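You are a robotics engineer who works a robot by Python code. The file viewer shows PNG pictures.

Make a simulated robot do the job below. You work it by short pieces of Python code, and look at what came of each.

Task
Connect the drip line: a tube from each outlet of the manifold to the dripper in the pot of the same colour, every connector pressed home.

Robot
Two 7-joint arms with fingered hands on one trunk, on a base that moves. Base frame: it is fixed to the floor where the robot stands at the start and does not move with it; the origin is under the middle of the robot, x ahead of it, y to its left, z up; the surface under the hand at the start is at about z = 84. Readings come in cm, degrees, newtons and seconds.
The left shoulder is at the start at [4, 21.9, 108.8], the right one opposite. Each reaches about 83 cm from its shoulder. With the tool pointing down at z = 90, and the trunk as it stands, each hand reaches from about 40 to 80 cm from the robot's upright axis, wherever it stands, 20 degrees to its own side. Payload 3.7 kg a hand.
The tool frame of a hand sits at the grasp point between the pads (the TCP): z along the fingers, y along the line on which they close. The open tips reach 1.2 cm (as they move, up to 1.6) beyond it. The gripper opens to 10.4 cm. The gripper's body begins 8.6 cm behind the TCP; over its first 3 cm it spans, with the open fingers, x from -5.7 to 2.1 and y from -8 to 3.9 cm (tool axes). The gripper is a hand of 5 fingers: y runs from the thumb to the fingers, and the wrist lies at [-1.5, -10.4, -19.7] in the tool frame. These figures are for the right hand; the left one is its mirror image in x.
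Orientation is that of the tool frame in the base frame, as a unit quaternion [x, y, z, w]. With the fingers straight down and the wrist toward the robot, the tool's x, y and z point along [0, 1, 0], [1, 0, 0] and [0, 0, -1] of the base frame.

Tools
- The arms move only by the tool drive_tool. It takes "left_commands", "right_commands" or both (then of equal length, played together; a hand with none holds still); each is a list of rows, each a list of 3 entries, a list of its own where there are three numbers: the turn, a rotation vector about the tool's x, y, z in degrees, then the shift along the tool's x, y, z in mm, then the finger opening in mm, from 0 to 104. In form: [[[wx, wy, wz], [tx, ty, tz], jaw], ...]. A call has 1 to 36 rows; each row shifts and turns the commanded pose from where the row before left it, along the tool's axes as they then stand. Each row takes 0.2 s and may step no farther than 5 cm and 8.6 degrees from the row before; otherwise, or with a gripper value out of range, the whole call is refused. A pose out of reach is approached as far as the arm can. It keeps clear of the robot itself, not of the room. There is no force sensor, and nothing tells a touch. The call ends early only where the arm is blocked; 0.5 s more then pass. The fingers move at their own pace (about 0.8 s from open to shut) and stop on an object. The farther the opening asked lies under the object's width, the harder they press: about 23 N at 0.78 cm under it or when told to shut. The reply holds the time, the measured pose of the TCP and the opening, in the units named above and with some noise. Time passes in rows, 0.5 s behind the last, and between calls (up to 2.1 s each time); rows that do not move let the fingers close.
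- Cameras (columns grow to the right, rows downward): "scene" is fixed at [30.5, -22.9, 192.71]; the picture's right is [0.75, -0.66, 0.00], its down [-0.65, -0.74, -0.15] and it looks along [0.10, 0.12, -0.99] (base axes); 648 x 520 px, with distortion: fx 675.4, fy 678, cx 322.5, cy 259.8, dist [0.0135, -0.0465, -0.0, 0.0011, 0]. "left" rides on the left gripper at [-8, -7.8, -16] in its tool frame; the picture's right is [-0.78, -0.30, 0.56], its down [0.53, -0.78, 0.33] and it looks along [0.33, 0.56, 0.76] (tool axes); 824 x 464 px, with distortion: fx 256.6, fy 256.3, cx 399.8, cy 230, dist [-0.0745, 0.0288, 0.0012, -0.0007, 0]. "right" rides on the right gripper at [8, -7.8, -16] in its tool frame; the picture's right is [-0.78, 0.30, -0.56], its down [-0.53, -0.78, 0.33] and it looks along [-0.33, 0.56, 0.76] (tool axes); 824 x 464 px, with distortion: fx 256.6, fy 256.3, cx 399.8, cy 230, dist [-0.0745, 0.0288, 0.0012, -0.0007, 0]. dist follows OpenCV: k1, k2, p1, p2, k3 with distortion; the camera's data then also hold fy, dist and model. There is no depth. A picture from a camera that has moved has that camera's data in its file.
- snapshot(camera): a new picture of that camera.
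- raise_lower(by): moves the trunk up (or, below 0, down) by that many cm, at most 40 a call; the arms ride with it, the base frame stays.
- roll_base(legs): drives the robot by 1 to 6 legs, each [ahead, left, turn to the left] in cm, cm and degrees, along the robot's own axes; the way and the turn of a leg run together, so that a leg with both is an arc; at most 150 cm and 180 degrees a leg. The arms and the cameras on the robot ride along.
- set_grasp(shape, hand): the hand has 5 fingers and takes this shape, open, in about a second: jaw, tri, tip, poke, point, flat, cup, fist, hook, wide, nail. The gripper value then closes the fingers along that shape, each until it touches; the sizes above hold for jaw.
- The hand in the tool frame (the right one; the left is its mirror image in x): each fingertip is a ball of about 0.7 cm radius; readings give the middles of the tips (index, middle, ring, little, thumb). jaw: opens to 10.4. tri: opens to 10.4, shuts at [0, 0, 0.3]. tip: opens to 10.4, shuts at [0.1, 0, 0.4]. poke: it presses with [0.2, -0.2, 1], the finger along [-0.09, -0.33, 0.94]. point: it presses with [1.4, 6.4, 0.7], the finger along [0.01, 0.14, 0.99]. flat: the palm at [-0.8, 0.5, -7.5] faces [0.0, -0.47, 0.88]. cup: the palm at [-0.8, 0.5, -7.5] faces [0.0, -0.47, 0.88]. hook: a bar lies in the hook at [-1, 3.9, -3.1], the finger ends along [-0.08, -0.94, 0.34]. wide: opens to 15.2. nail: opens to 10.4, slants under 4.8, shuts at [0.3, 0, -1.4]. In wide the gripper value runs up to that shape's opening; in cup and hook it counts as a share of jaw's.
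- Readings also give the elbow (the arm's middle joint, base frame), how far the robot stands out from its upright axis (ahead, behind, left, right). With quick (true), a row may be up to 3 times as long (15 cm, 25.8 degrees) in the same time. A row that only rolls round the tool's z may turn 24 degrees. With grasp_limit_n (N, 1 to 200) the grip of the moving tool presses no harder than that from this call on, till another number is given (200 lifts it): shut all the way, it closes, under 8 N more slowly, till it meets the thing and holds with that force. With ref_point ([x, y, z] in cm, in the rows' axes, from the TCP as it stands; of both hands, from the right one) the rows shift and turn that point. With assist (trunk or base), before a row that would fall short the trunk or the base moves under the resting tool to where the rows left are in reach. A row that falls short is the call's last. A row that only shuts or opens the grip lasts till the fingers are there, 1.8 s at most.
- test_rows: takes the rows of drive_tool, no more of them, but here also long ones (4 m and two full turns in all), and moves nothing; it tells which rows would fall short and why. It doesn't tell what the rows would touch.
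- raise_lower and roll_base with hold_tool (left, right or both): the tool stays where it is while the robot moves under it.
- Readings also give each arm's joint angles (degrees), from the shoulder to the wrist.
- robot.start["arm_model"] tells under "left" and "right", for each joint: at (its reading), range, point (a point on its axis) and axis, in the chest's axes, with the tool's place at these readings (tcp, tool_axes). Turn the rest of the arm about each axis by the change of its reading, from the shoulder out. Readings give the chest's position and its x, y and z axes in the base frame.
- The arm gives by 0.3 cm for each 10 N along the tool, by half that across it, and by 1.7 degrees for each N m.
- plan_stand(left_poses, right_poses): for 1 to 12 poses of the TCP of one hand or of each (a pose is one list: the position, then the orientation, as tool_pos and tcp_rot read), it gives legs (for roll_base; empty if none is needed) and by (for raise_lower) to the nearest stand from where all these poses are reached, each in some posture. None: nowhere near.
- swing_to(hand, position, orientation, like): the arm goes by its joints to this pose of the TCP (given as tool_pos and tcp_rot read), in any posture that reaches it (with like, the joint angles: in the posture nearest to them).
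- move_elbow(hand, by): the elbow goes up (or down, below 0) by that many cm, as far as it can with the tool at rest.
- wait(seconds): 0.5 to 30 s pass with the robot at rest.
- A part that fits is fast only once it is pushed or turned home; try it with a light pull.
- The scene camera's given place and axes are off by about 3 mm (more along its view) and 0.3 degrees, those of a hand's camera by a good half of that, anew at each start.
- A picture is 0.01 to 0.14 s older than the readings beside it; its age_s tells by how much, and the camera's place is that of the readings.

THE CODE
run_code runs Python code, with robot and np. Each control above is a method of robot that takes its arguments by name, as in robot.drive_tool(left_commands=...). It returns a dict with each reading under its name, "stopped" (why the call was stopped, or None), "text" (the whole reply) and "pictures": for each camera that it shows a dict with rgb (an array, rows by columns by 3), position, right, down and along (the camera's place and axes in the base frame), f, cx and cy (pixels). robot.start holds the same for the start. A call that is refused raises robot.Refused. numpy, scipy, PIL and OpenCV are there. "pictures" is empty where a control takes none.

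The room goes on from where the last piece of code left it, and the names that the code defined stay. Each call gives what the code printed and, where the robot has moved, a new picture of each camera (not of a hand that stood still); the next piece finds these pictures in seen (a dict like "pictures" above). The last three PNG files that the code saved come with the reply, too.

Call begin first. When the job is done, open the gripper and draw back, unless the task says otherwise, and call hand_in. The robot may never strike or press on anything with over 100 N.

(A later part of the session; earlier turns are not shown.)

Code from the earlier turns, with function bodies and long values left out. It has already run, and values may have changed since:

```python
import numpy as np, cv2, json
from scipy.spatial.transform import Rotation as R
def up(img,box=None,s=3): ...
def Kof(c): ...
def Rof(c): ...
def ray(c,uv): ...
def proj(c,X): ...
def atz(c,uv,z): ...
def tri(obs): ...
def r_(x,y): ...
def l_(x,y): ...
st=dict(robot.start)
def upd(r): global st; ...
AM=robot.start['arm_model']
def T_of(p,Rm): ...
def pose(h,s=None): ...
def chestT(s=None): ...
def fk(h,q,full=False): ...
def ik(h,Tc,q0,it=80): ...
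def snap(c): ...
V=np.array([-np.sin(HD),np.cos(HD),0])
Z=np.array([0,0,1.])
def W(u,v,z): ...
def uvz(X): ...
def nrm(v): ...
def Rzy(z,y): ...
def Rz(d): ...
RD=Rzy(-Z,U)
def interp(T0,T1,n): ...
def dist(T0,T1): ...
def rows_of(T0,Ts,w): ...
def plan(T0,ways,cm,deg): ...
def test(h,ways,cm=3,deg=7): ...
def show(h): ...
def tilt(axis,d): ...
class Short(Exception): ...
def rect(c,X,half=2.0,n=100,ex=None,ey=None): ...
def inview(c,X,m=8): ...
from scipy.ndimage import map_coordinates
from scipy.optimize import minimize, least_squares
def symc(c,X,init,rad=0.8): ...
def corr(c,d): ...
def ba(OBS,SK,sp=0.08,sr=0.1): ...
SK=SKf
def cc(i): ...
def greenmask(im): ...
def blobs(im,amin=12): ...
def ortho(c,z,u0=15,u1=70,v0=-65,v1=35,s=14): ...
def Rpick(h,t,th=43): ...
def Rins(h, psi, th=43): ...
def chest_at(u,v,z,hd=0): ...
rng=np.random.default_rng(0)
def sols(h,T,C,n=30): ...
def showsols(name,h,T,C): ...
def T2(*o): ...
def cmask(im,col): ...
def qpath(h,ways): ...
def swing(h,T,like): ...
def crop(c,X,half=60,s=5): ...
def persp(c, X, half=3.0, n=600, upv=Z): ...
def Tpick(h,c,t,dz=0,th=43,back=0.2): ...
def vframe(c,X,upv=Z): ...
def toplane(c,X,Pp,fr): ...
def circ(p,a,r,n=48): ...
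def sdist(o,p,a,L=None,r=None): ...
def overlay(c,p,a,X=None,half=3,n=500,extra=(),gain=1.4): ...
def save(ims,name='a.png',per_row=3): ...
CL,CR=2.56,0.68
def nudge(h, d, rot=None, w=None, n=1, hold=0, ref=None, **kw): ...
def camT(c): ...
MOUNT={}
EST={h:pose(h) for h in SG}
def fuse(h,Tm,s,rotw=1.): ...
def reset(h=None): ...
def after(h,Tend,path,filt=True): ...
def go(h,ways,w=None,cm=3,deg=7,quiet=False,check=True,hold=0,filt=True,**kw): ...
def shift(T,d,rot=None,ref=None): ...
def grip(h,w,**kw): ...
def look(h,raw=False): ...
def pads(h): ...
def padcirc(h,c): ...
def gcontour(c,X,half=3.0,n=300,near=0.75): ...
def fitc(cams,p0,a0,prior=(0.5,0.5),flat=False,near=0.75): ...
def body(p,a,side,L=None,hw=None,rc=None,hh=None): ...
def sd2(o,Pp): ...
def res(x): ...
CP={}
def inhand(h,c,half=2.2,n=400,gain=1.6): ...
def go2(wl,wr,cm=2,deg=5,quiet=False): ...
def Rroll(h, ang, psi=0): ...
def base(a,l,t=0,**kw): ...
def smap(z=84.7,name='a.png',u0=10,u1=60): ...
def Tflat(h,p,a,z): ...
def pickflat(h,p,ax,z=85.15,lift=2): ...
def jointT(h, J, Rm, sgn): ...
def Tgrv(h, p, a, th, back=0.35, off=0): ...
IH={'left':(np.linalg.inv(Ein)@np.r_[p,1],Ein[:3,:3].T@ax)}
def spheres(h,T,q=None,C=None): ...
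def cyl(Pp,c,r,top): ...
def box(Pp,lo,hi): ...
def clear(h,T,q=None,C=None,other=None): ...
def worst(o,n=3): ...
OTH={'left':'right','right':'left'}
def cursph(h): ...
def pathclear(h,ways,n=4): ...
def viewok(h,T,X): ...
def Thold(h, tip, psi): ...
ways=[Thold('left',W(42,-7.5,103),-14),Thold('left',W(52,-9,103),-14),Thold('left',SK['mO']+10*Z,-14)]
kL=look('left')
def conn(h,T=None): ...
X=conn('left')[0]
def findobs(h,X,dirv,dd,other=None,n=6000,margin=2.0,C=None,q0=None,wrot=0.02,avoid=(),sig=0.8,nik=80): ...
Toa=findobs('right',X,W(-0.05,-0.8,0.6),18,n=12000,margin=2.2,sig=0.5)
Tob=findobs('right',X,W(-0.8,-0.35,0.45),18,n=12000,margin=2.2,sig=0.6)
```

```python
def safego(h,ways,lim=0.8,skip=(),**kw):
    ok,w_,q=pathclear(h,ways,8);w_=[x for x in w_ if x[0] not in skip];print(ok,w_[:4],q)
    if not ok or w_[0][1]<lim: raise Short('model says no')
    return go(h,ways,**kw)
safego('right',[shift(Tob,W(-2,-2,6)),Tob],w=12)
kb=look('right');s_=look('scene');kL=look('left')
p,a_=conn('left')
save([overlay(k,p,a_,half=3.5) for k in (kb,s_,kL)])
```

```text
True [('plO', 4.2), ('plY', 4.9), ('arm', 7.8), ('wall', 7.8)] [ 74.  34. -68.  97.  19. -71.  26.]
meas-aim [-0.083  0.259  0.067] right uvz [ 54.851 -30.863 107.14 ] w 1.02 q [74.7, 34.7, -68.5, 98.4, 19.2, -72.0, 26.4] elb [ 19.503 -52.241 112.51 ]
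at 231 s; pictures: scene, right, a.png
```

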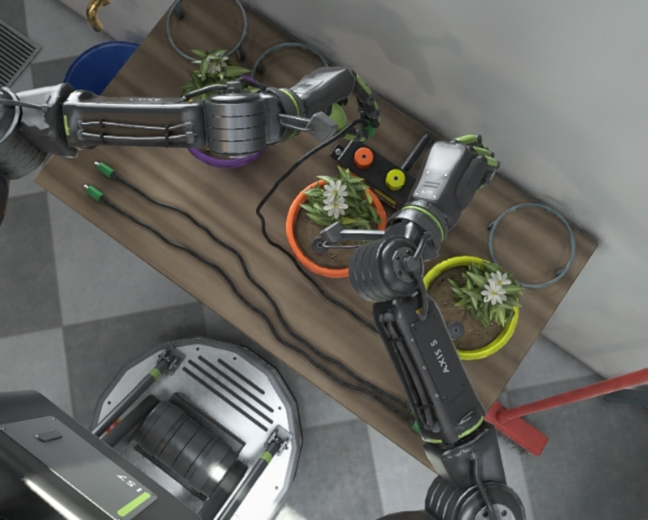

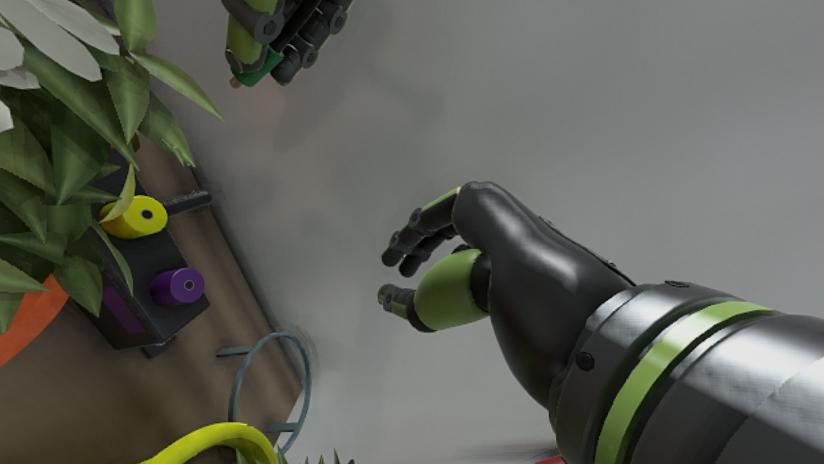

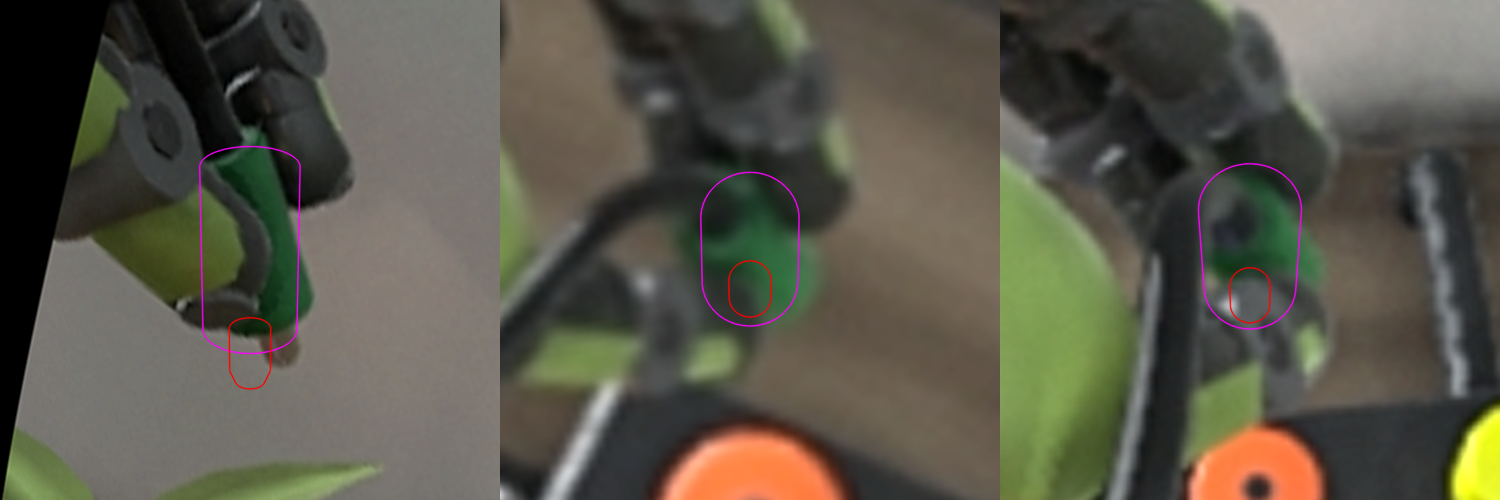

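```python
Tside=shift(Toa,W(0,0,1.5))
safego('right',[T_of(W(54,-32,107),Toa[:3,:3]),Tside],cm=2)
ka=look('right')
a0=nrm(a_-0.33*V);p1,a1,q=fitc([ka,kb,s_,kL],p+0.2*Z,a0,prior=(0.4,0.3),near=1.0);print(uvz(p1),uvz(a1),q)
save([overlay(k,p1,a1,half=3,n=420,gain=1.8) for k in (ka,kb,s_,kL)],per_row=4)
def setIH(h,p,a): T=EST[h];IH[h]=((np.linalg.inv(T)@np.r_[p,1])[:3],T[:3,:3].T@a);print('IH',IH[h],'theta',np.degrees(np.arctan2(abs(IH[h][1][0]),IH[h][1][2])))
setIH('left',p1,a1)
```

```text
True [('arm', 3.4), ('wall', 3.5), ('plY', 4.0), ('mP', 4.9)] [ 79.  16. -52.  31.  71. -81.   2.]
meas-aim [ 0.118 -0.142 -0.024] right uvz [ 54.924 -32.177  96.8  ] w 1.02 q [78.8, 15.8, -48.5, 31.6, 68.0, -82.4, 2.1] elb [ 23.869 -43.039 114.51 ]
[ 53.206 -15.503 103.406] [ 0.139 -0.255 -0.957] [0.024, 0.059, 0.061, 0.067]
IH (array([0.187, 0.222, 0.617]), array([0.318, 0.075, 0.945])) theta 18.59110757485003
at 236 s; pictures: scene, right, a.png
```

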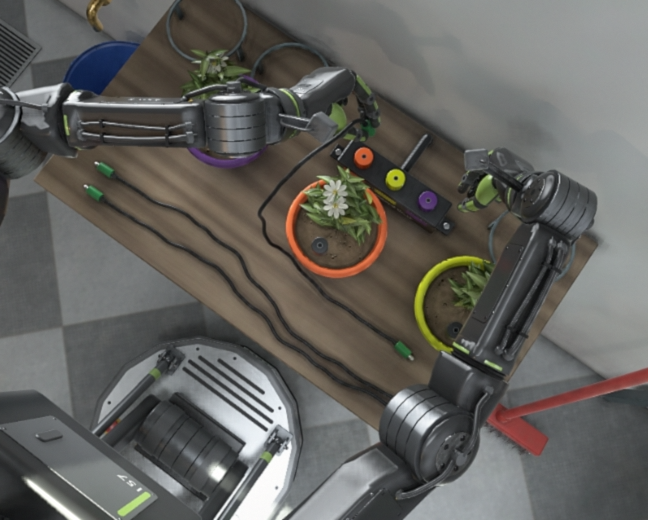

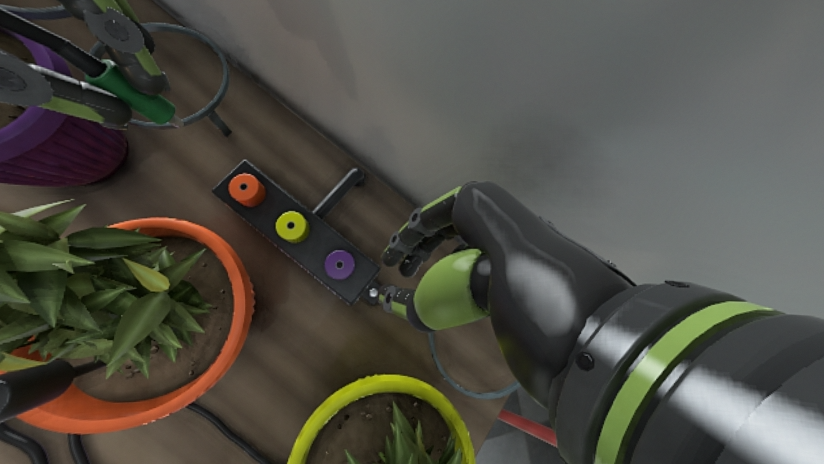

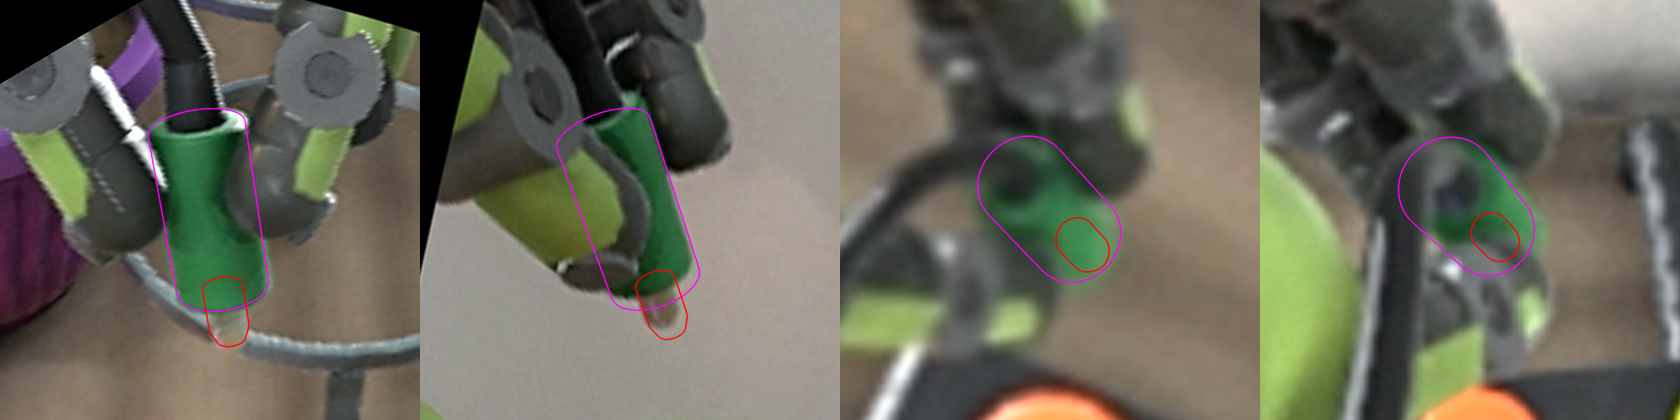

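```python
for psi in (-15,0,10,20,30):
    T=Thold('left',SK['mO']-1.0*Z,psi);q,ok=ik('left',np.linalg.inv(chestT())@T,st['left_joint angles']);print(psi,ok,q.round(0),worst(clear('left',T,q,None,cursph('right')),6))
```

```text
-15 True [ 78.  12. -84.  70.  49. -65.  85.] [('plO', -1.5), ('mO', 0.4), ('potO', 1.5), ('mani', 2.2), ('mY', 3.7), ('plP', 4.9)]
0 True [ 78.  15. -83.  67.  59. -57.  65.] [('plO', 0.4), ('mO', 0.4), ('potO', 1.9), ('mani', 2.2), ('plP', 3.3), ('mY', 3.3)]
10 True [ 79.  15. -83.  63.  68. -53.  48.] [('mO', 0.4), ('plO', 1.0), ('mani', 2.2), ('plP', 2.2), ('potO', 2.3), ('mY', 3.1)]
20 True [ 79.  14. -82.  58.  79. -52.  30.] [('mO', 0.4), ('plP', 1.4), ('plO', 1.5), ('mani', 2.2), ('potO', 2.7), ('mY', 2.9)]
30 True [ 78.  11. -79.  50.  88. -54.  10.] [('mO', 0.4), ('plP', 1.1), ('plO', 2.1), ('mani', 2.2), ('mY', 2.7), ('potO', 3.1)]
at 236 s; pictures: none, as the robot has not moved
```

```python
grip('left',0,grasp_limit_n=18);upd(robot.wait(seconds=1))
safego('left',[Thold('left',SK['mO']+8*Z,10),Thold('left',SK['mO']+2*Z,10)],lim=0.3,cm=1,deg=4)
def holec(c,k,rad=0.55):
    uv,qq=symc(c,SK[k],(44.75,44.75),rad);return atz(c,uv,SK[k][2])-SK[k],qq
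def check(h,k,cams,prior=(0.25,0.15),half=3,n=500,a0=None):
    p,a_=conn(h);p1,a1,q=fitc(cams,p,a_ if a0 is None else a0,prior=prior,near=1.0);tip=p1+a1*(CL/2+1.0)
    print('axis',uvz(a1),'tip-socket',uvz(tip-SK[k]),'moved',uvz(p1-p),q)
    rs=1.5 if k[0]=='m' else 1.15
    save([overlay(c,p1,a1,X=(tip+p1)/2,half=half,n=n,gain=1.8,extra=[circ(SK[k],Z,0.3),circ(SK[k],Z,rs),np.array([SK[k],SK[k]+4*Z])]) for c in cams],per_row=4 if n<450 else 3)
    return p1,a1
ka=look('right');s_=look('scene');kL=look('left')
print('hole in right cam',[uvz(holec(ka,k)[0]) for k in ('mO','mY','mP')]);print('left cam',[uvz(holec(kL,k)[0]) for k in ('mY','mP')],'scene',[uvz(holec(s_,k)[0]) for k in ('mY',)])
p1,a1=check('left','mO',[ka,s_,kL],n=560)
```

```text
left width 0.48 tips [-0.86, 0.79, 0.39] [0.14, -1.07, 0.33]
True [('plO', 1.0), ('potO', 3.1), ('mO', 3.4), ('plP', 4.4)] [ 80.  15. -80.  64.  69. -57.  48.]
meas-aim [-0.06   0.049 -0.077] left uvz [ 52.854 -15.513  96.05 ] w 0.53 q [79.8, 15.3, -78.5, 65.2, 67.9, -57.6, 47.8] elb [ 23.867  14.237 114.12 ]
hole in right cam [array([ 0.151, -0.191,  0.   ]), array([ 0.155, -0.164,  0.   ]), array([ 0.156, -0.14 ,  0.   ])]
left cam [array([-0.028, -0.046,  0.   ]), array([-0.022, -0.01 ,  0.   ])] scene [array([-0.008,  0.003,  0.   ])]
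axis [ 0.002  0.005 -1.   ] tip-socket [0.066 0.147 1.79 ] moved [ 0.127  0.055 -0.188] [0.047, 0.03, 0.068]
at 243 s; pictures: scene, left, a.png
```

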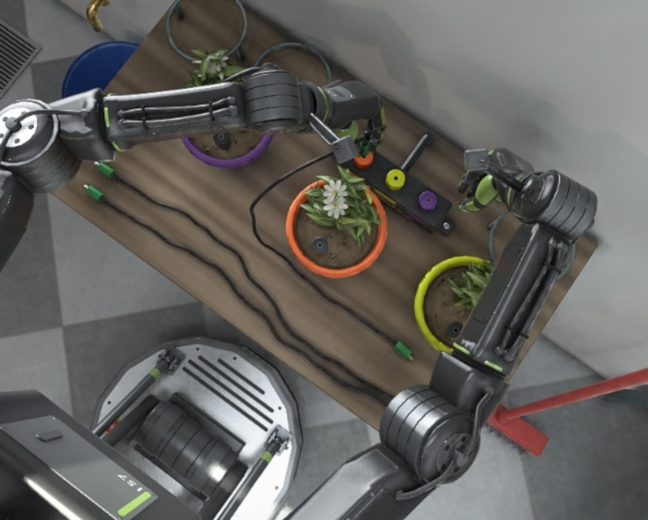

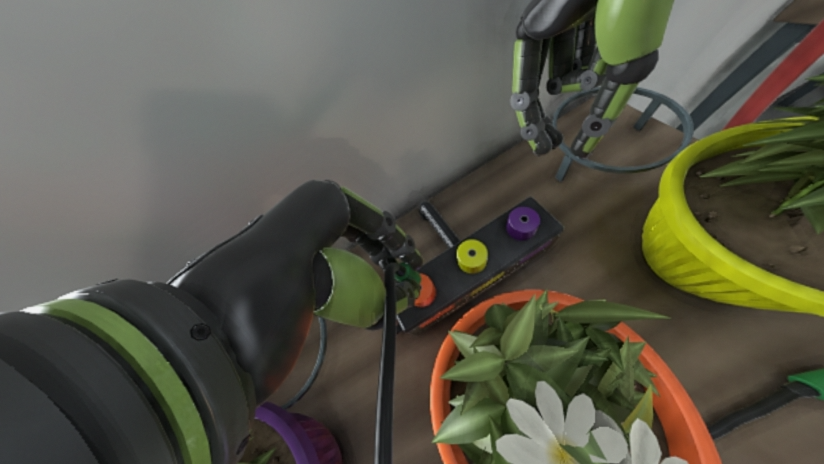

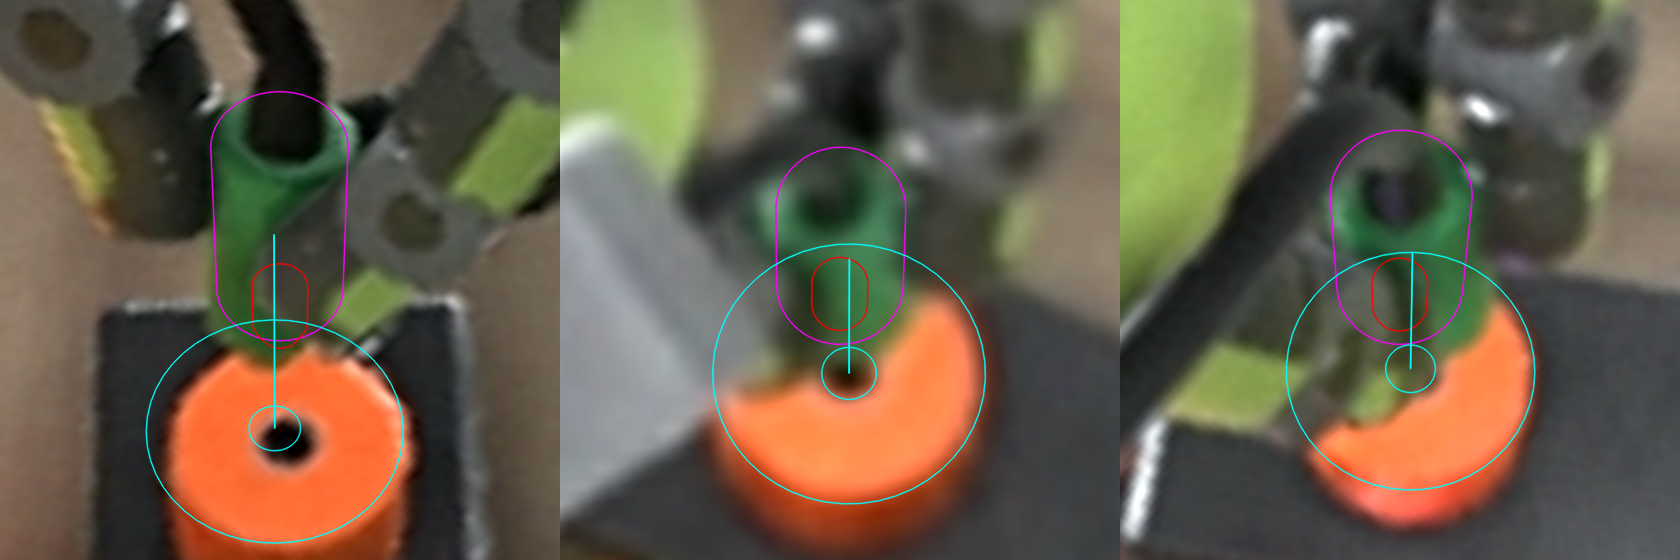

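```python
def anchor(c,keys):
    offs=[holec(c,k) for k in keys];print('anchor',[(k,uvz(o).round(2).tolist()[:2],round(float(q),2)) for k,(o,q) in zip(keys,offs)])
    c=dict(c);c['position']=c['position']-np.mean([o for o,q in offs],0);return c
ka2=anchor(ka,['mO']);kL2=anchor(kL,['mY']);s2=anchor(s_,['mY'])
X=conn('left')[0]-0.5*Z
ims=[overlay(c,None,None,X=X,half=2.6,n=540,gain=1.8) for c in (ka2,s2,kL2)]
hs=[]
for c in (ka2,s2,kL2):
    im=overlay(c,None,None,X=X,half=2.6,n=540,gain=1.0);hv=cv2.cvtColor(im,cv2.COLOR_RGB2HSV)
    hs.append(cv2.applyColorMap(np.clip((hv[...,0].astype(int)-25)*4,0,255).astype(np.uint8),cv2.COLORMAP_JET)[...,::-1]*(hv[...,1:2]>70))
save(ims+hs)
```

```text
anchor [('mO', [0.15, -0.19], 0.01)]
anchor [('mY', [-0.03, -0.05], 0.0)]
anchor [('mY', [-0.01, 0.0], 0.0)]
at 243 s; pictures: a.png
```

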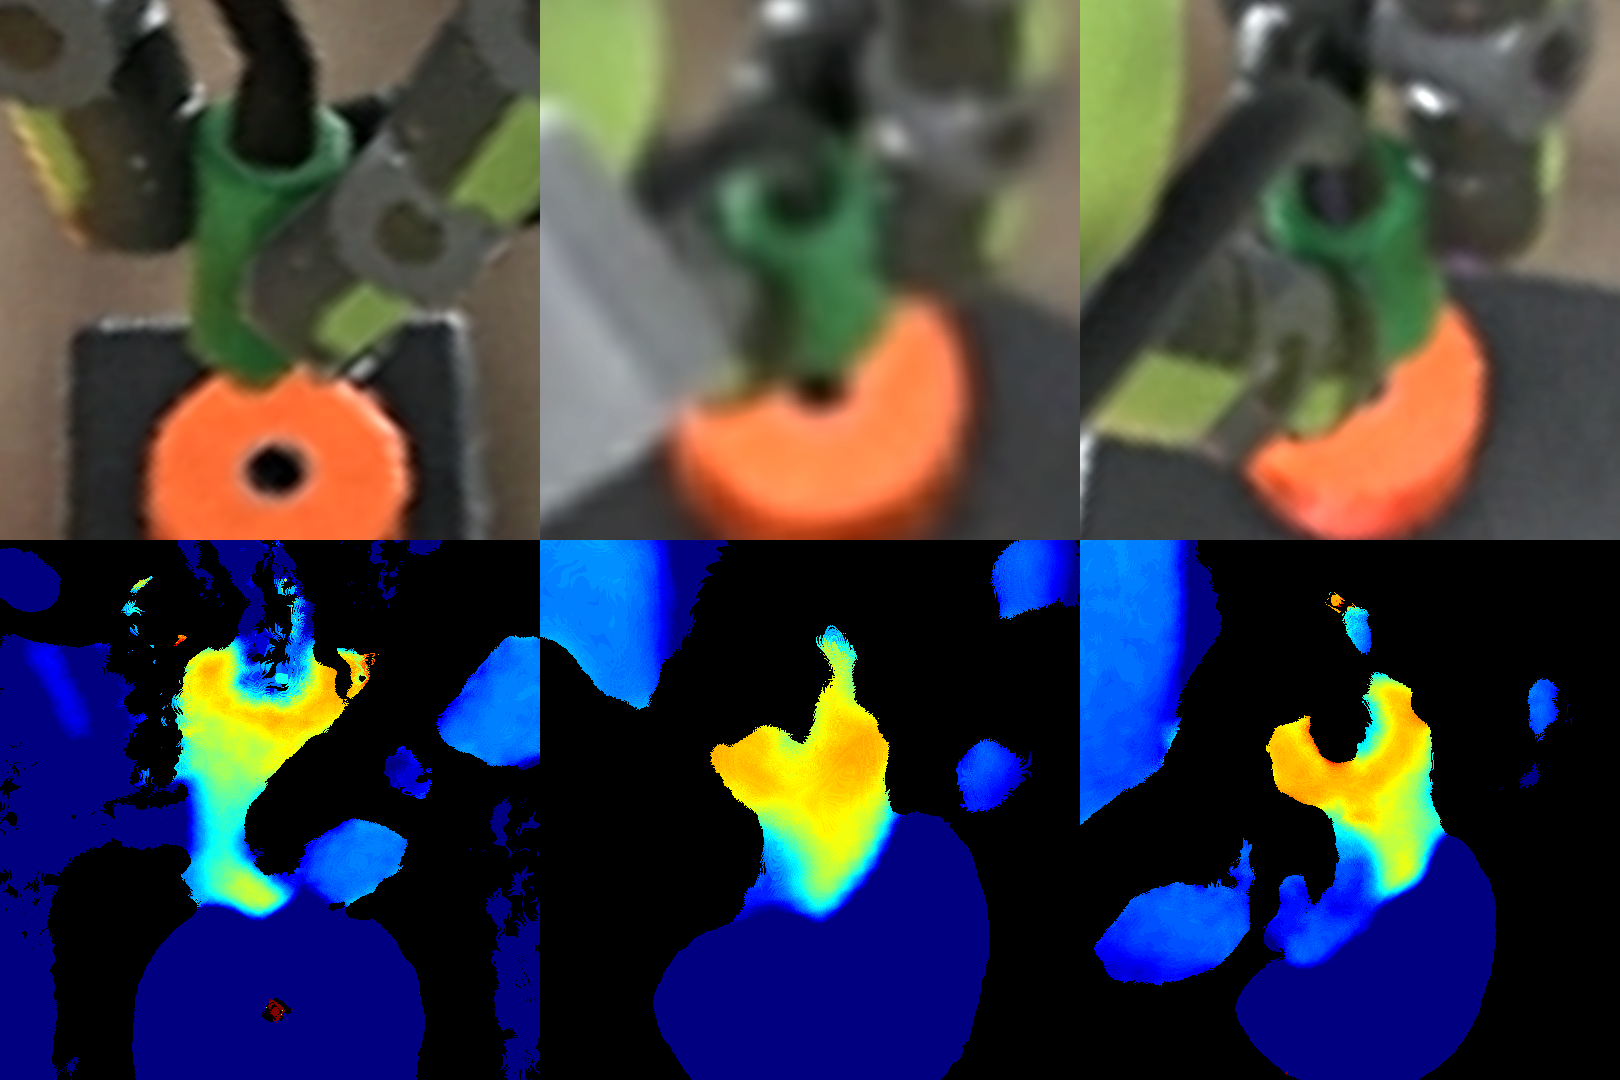

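```python
def gcontour(c,X,half=3.0,n=300,near=0.75):
    fr=vframe(c,X);im=rect(c,X,half,n,fr[1],fr[2]);f=cv2.GaussianBlur(im.astype(np.float32),(0,0),1.5)
    hv=cv2.cvtColor(f/255,cv2.COLOR_RGB2HSV);H,Sa,Va=hv[...,0]/2,hv[...,1]*255,hv[...,2]*255
    core=(H>55)&(H<85)&(Sa>100)&(Va>25)
    nl,lab,stats,cen=cv2.connectedComponentsWithStats(core.astype(np.uint8))
    yy,xx=np.mgrid[:n,:n];rr=np.hypot(xx-n/2,yy-n/2)*2*half/n
    cand=[(rr[lab==j].min(),j) for j in range(1,nl) if stats[j,4]>150]
    if not cand or min(cand)[0]>1.6: return None
    core=np.isin(lab,[j for d,j in cand if d<max(near,min(cand)[0]+0.01)])
    wide=((H>45)&(H<88)&(Sa>85)&(Va>18)).astype(np.uint8);wide=cv2.morphologyEx(wide,cv2.MORPH_OPEN,np.ones((7,7),np.uint8))
    nl,lab=cv2.connectedComponents(wide);m=np.isin(lab,[j for j in np.unique(lab[core]) if j>0])
    cs,_=cv2.findContours(m.astype(np.uint8),cv2.RETR_EXTERNAL,cv2.CHAIN_APPROX_NONE)
    cs=[x[:,0] for x in cs if len(x)>20]
    if not cs: return None
    pts=np.vstack(cs).astype(np.float32);hull=cv2.convexHull(pts)
    dd=np.array([cv2.pointPolygonTest(hull,(float(x),float(y)),True) for x,y in pts])
    pts=pts[dd<0.05*n/(2*half)][::2]
    return dict(c=c,X=X,fr=fr,pts=(pts-(n-1)/2)*2*half/n)
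def check(h,k,cams,prior=(0.3,0.2),half=2.8,n=540,a0=None,dp=0):
    p,a_=conn(h);p1,a1,q=fitc(cams,p+dp,a_ if a0 is None else a0,prior=prior,near=1.0);tip=p1+a1*(CL/2+1.0)
    print('axis',uvz(a1),'tip-socket',uvz(tip-SK[k]),'moved',uvz(p1-p),q)
    rs=1.4 if k[0]=='m' else 1.15
    save([overlay(c,p1,a1,X=p1+0.5*a1,half=half,n=n,gain=1.8,extra=[circ(SK[k],Z,0.3),circ(SK[k],Z,rs),np.array([SK[k],SK[k]+4*Z])]) for c in cams],per_row=4 if n<450 else 3)
    return p1,a1
p1,a1=check('left','mO',[ka2,s2,kL2])
```

```text
axis [ 0.036 -0.009 -0.999] tip-socket [-0.035  0.002  2.05 ] moved [-0.053 -0.058  0.07 ] [0.04, 0.041, 0.04]
at 243 s; pictures: a.png
```

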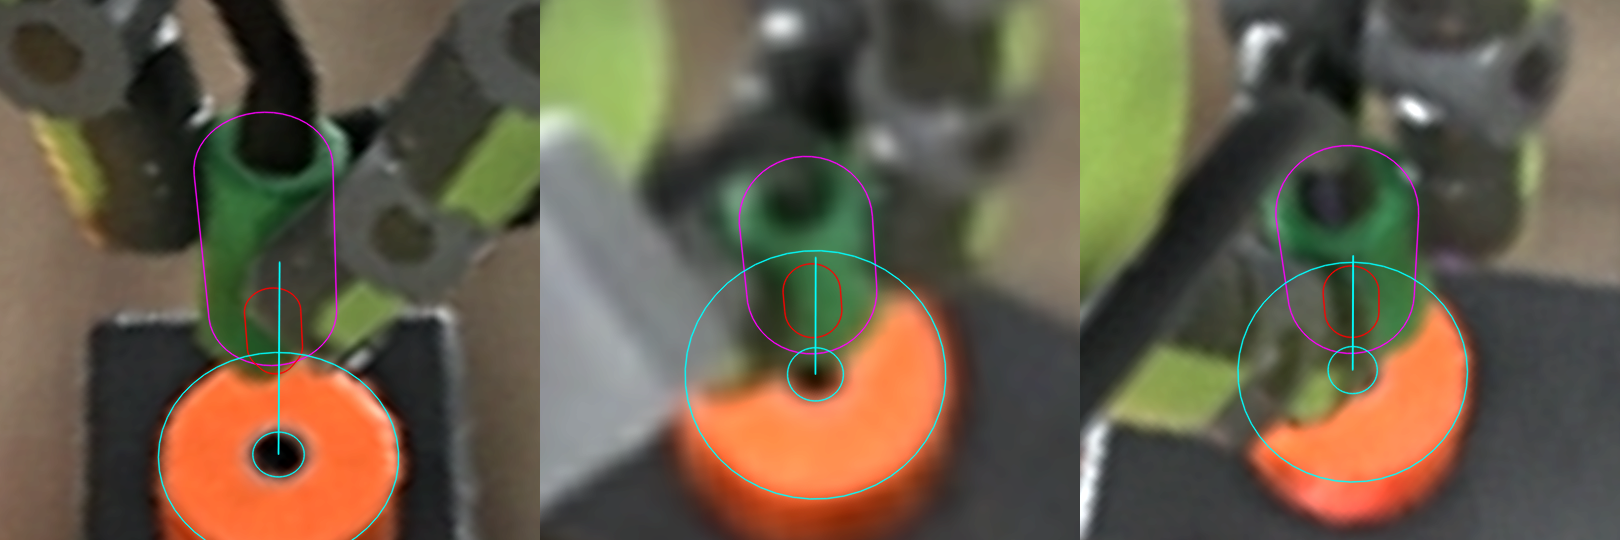

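```python
_gc0=gcontour
def gcontour(c,X,half=3.0,n=300,near=0.75):
    o=_gc0(c,X,half,n,near)
    if o is None: return None
    fr=o['fr'];im=cv2.GaussianBlur(rect(c,X,half,n,fr[1],fr[2]).astype(np.float32),(0,0),1.0);sc=n/(2*half)
    pts=o['pts'];hull=cv2.convexHull(pts.astype(np.float32))[:,0];cen=hull.mean(0);out=[]
    pix=np.linalg.norm(X-c['position'])/c['f'];w=max(0.16,1.9*pix);ts=np.linspace(-0.45,0.45,91)
    for pt in pts:
        nb=pts[np.linalg.norm(pts-pt,axis=1)<0.22]
        if len(nb)<5: continue
        _,_,vt=np.linalg.svd(nb-nb.mean(0));nn=vt[1]*np.sign(vt[1]@(pt-cen))
        q=(pt+ts[:,None]*nn)*sc+(n-1)/2
        pr=np.array([map_coordinates(im[...,j],[q[:,1],q[:,0]],order=1) for j in range(3)]).T
        t0=0.03;ok=True
        for it in range(3):
            ci=np.array([np.interp(t0-w,ts,pr[:,j]) for j in range(3)]);co=np.array([np.interp(t0+w,ts,pr[:,j]) for j in range(3)])
            d=co-ci
            if np.linalg.norm(d)<14: ok=False;break
            s=(pr-ci)@d/(d@d);j=np.where((s[:-1]<0.5)&(s[1:]>=0.5)&(abs(ts[:-1]-t0)<=w))[0]
            if not len(j): ok=False;break
            t0=ts[j[np.argmin(abs(ts[j]-t0))]]+0.005
        if ok and abs(t0)<0.22 and ci[1]>ci[0]*1.12: out.append(pt+t0*nn)
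    if len(out)<8: return None
    o['pts']=np.array(out);return o
# re-measure the body size on clean views of a lying connector
c3,a3=CP['R3'];os_=[gcontour(cc(i),c3) for i in (0,11,12) if inview(cc(i),c3,25)]+[gcontour(cc(i),CP['L3'][0]) for i in (18,)]
for o,(pp,aa) in zip(os_,[CP['R3']]*(len(os_)-1)+[CP['L3']]):
    s=least_squares(lambda x:sdist(dict(o,pts=o['pts']+x[:2]),pp,aa,x[2],x[3]),[0,0,2.6,.7],loss='cauchy',f_scale=.04);print(s.x)
CL,CR=2.6,0.7
def check(h,k,cams,prior=(0.3,0.2),half=2.8,n=540,a0=None,dp=0):
    p,a_=conn(h);p=p+dp;p1,a1,q=fitc(cams,p,a_ if a0 is None else a0,prior=prior,near=1.0);tip=p1+a1*(CL/2+1.0)
    print('axis',uvz(a1),'tip-socket',uvz(tip-SK[k]),'moved',uvz(p1-p+dp),q)
    rs=1.4 if k[0]=='m' else 1.15;ims=[]
    for c in cams:
        im=overlay(c,p1,a1,X=p,half=half,n=n,gain=1.8,extra=[circ(SK[k],Z,0.3),circ(SK[k],Z,rs),circ(p1-a1*CL/2,a1,CR),circ(p1-a1*CL/2,a1,0.42)]);o=gcontour(c,p,near=1.0)
        if o is not None:
            for pt in o['pts']: cv2.circle(im,tuple((pt*n/(2*half)+n/2).astype(int).tolist()),1,(255,255,0),-1)
        ims.append(im)
    save(ims,per_row=4 if n<450 else 3);return p1,a1
p1,a1=check('left','mO',[ka2,s2,kL2])
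```

```text
[-0.052 -0.079  2.465  0.67 ]
[-0.024  0.071  2.349  0.661]
[-0.026  0.023  2.481  0.674]
axis [-0.047 -0.107 -0.993] tip-socket [-0.19  -0.205  1.992] moved [-0.018 -0.039  0.018] [0.04, 0.088, 0.026]
at 243 s; pictures: a.png
```

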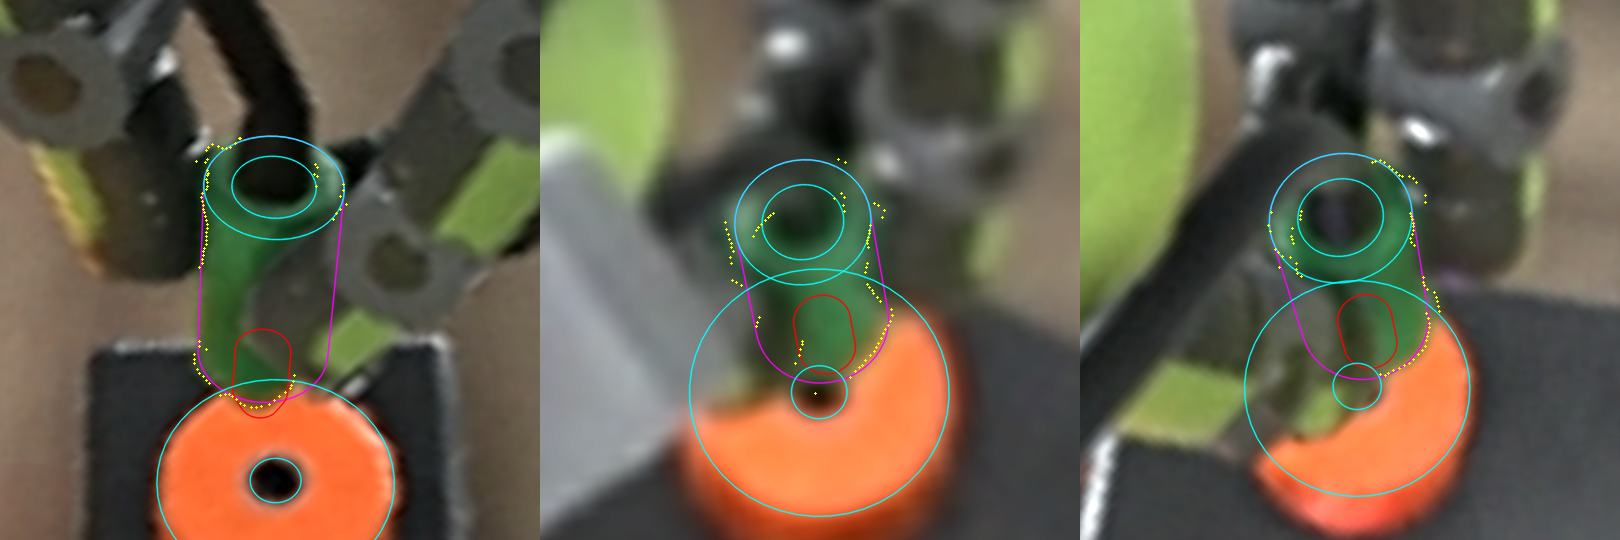

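```python
CL,CR=2.56,0.69
a1=nrm(a1+0.02*V);setIH('left',p1,a1)
go('left',Thold('left',SK['mO']+0.6*Z,10),cm=0.5,deg=2)
def three(hk,ak,sk=None):
    o=OTH[hk];c1=look(o);c2=look('scene');c3=look(hk)
    return [anchor(c1,ak[0]) if ak[0] else c1,anchor(c2,ak[1]) if ak[1] else c2,anchor(c3,ak[2]) if ak[2] else c3]
cams=three('left',(['mY'],['mY'],['mY']))
p1,a1=check('left','mO',cams)
```

```text
IH (array([0.142, 0.21 , 0.614]), array([0.231, 0.044, 0.972])) theta 13.360985895928831
meas-aim [-0.034  0.039 -0.007] left uvz [ 52.869 -15.537  94.7  ] w 0.53 q [81.1, 14.0, -83.0, 65.9, 63.9, -57.5, 50.7] elb [ 24.06   13.676 114.12 ]
anchor [('mY', [0.15, -0.13], 0.01)]
anchor [('mY', [-0.01, 0.0], 0.0)]
anchor [('mY', [0.01, -0.06], 0.0)]
axis [-0.002 -0.046 -0.999] tip-socket [-0.027 -0.11   0.618] moved [-0.016 -0.003 -0.013] [0.019, 0.079, 0.022]
at 244 s; pictures: scene, left, a.png
```

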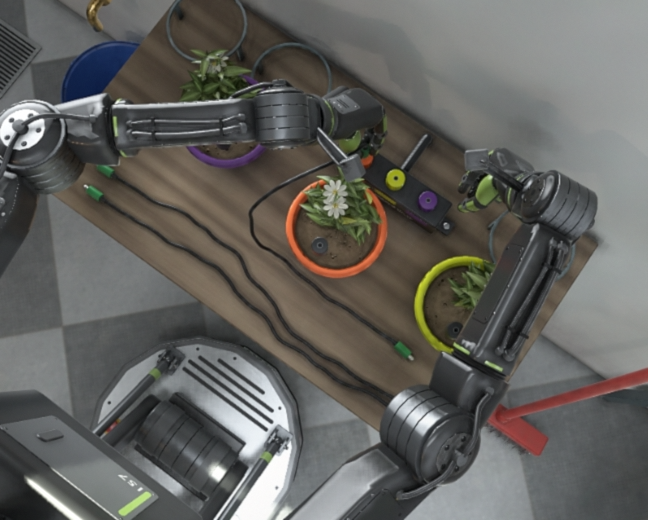

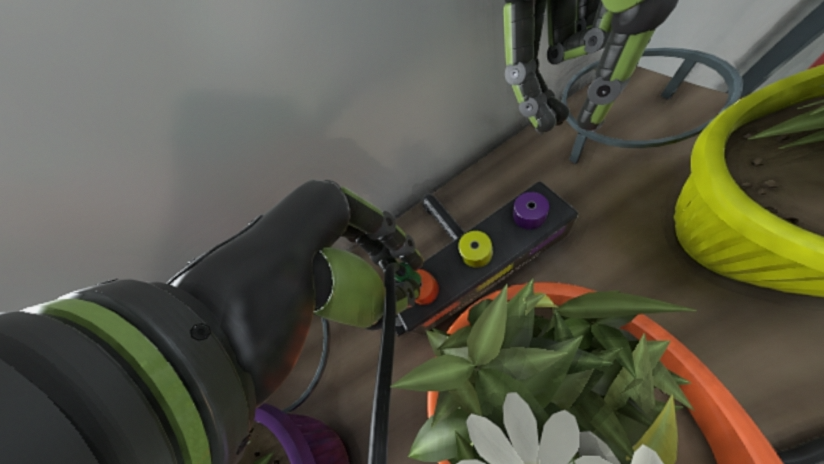

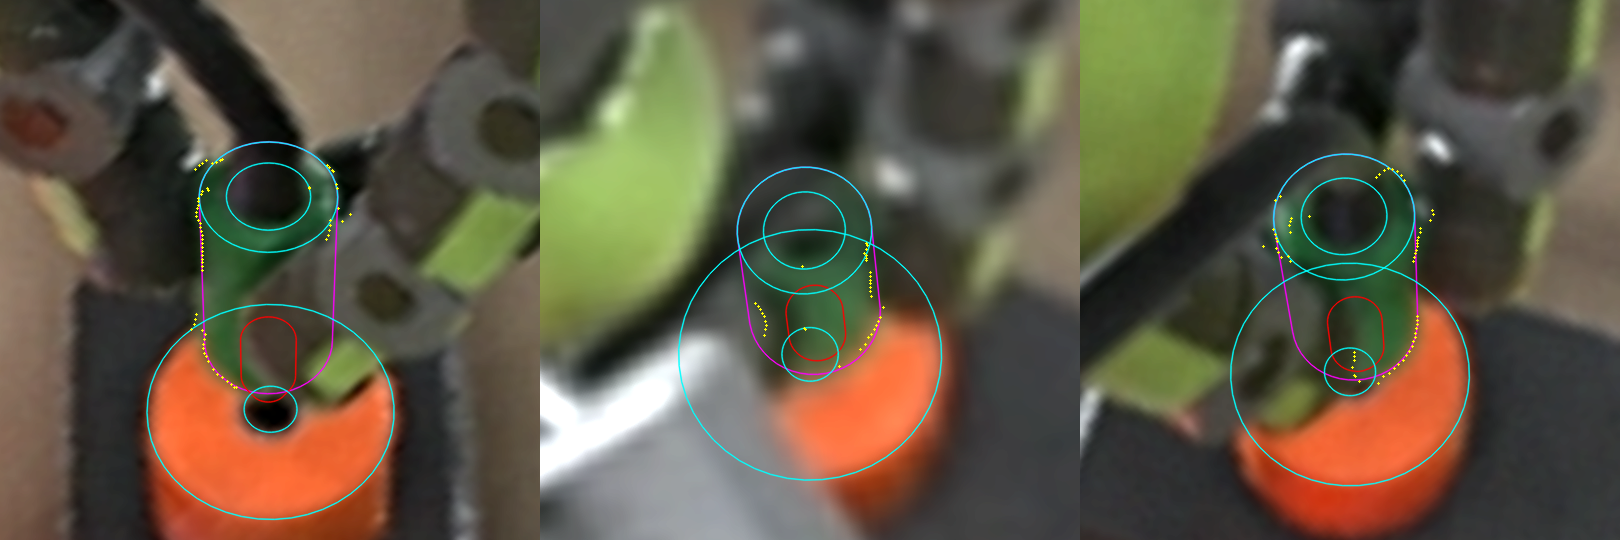

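```python
p0,a0=conn('left');setIH('left',p0+0.7*(p1-p0),nrm(a0+0.7*(a1-a0)))
go('left',Thold('left',SK['mO']+0.3*Z,10),cm=0.3,deg=2)
def step(h,k,depth,psi,ak,save_=True):
    T=Thold(h,SK[k]-depth*Z,psi);go(h,T,cm=0.2,deg=2,filt=False,quiet=True,check=False)
    print('depth aim',depth,'meas-aim',uvz(pose(h)[:3,3]-T[:3,3]),'rot',round(dist(pose(h),T)[1],2),'w',st[h+'_width'],st[h+'_fingertips'][0],st[h+'_fingertips'][1],st[h+'_fingertips'][4])
    cams=three(h,ak);p,a_=conn(h)
    p1,a1,q=fitc(cams,p,a_,prior=(0.4,0.2),near=1.0);print('   axis',uvz(a1),'tip-socket',uvz(p1+a1*(CL/2+1)-SK[k]),q)
    rs=1.4 if k[0]=='m' else 1.15
    return [overlay(c,p1,a1,X=SK[k]+1.5*Z,half=2.8,n=400,gain=1.8,extra=[circ(SK[k],Z,rs),circ(p1-a1*CL/2,a1,0.42)]) for c in cams]
import io,contextlib
def anchor(c,keys):
    offs=[holec(c,k) for k in keys];offs=[(o,q) for o,q in offs if q<0.15 and np.linalg.norm(o)<0.45]
    if not offs: print('no anchor',c['name']);return c
    c=dict(c);c['position']=c['position']-np.mean([o for o,q in offs],0);return c
AK=(['mY'],['mY'],['mY']);ims=[]
for d in (0.2,0.5): ims+=step('left','mO',d,10,AK)
save(ims)
```

```text
IH (array([0.141, 0.2  , 0.624]), array([0.2  , 0.049, 0.979])) theta 11.52310017816226
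meas-aim [-0.087 -0.117 -0.066] left uvz [ 52.827 -15.712  94.35 ] w 0.53 q [81.4, 13.0, -83.9, 65.5, 62.7, -58.6, 51.0] elb [ 24.304  12.897 114.36 ]
depth aim 0.2 meas-aim [-0.103  0.031 -0.046] rot 0.33 w 0.53 [-0.98, 0.81, 0.42] [0.82, 1.04, 0.46] [0.04, -0.96, 0.27]
   axis [-0.017 -0.008 -1.   ] tip-socket [-0.095 -0.033 -0.182] [0.012, 0.161, 0.022]
depth aim 0.5 meas-aim [ 0.07  -0.021  0.014] rot 0.49 w 0.39 [-0.98, 0.81, 0.42] [0.82, 1.04, 0.46] [0.04, -0.96, 0.27]
   axis [ 0.002  0.042 -0.999] tip-socket [ 0.038  0.073 -0.36 ] [0.017, 0.028]
at 248 s; pictures: scene, left, a.png
```

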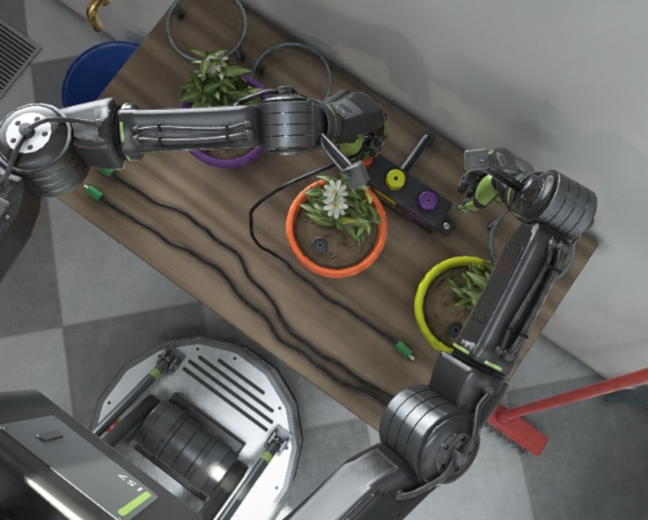

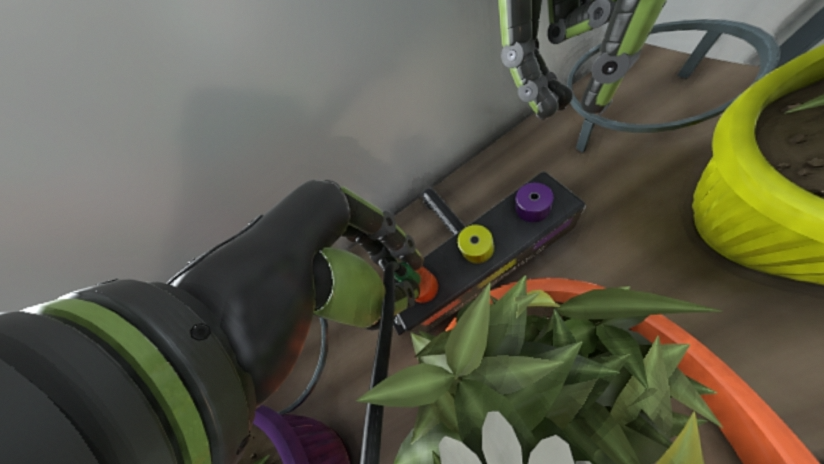

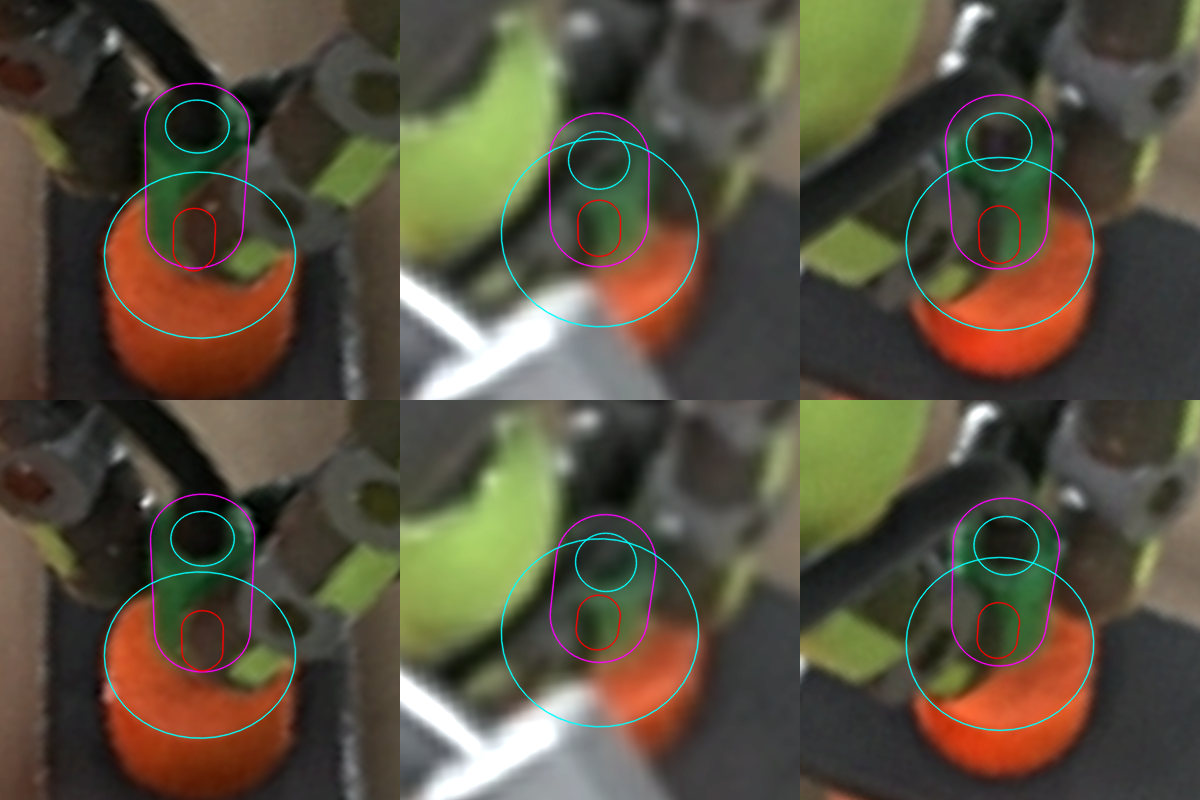

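```python
ims=[]
for d in (0.8,1.1,1.4): ims+=step('left','mO',d,10,AK)
save(ims)
```

```text
depth aim 0.8 meas-aim [ 0.075 -0.043  0.394] rot 0.29 w 0.35 [-0.96, 0.79, 0.37] [0.76, 1.09, 0.33] [0.25, -0.88, 0.37]
   axis [-0.016  0.002 -1.   ] tip-socket [ 0.037 -0.049 -0.39 ] [0.017, 0.145, 0.029]
depth aim 1.1 meas-aim [0.069 0.061 0.544] rot 0.34 w 0.35 [-0.96, 0.79, 0.37] [0.76, 1.09, 0.33] [0.25, -0.88, 0.37]
   axis [ 0.005  0.013 -1.   ] tip-socket [ 0.11  -0.084 -0.645] [0.033, 0.026]
depth aim 1.4 meas-aim [ 0.121 -0.064  0.664] rot 0.34 w 0.35 [-0.96, 0.79, 0.37] [0.76, 1.09, 0.33] [0.25, -0.88, 0.37]
   axis [-0.011 -0.007 -1.   ] tip-socket [ 0.082 -0.193 -0.598] [0.074, 0.028]
at 250 s; pictures: scene, left, a.png
```

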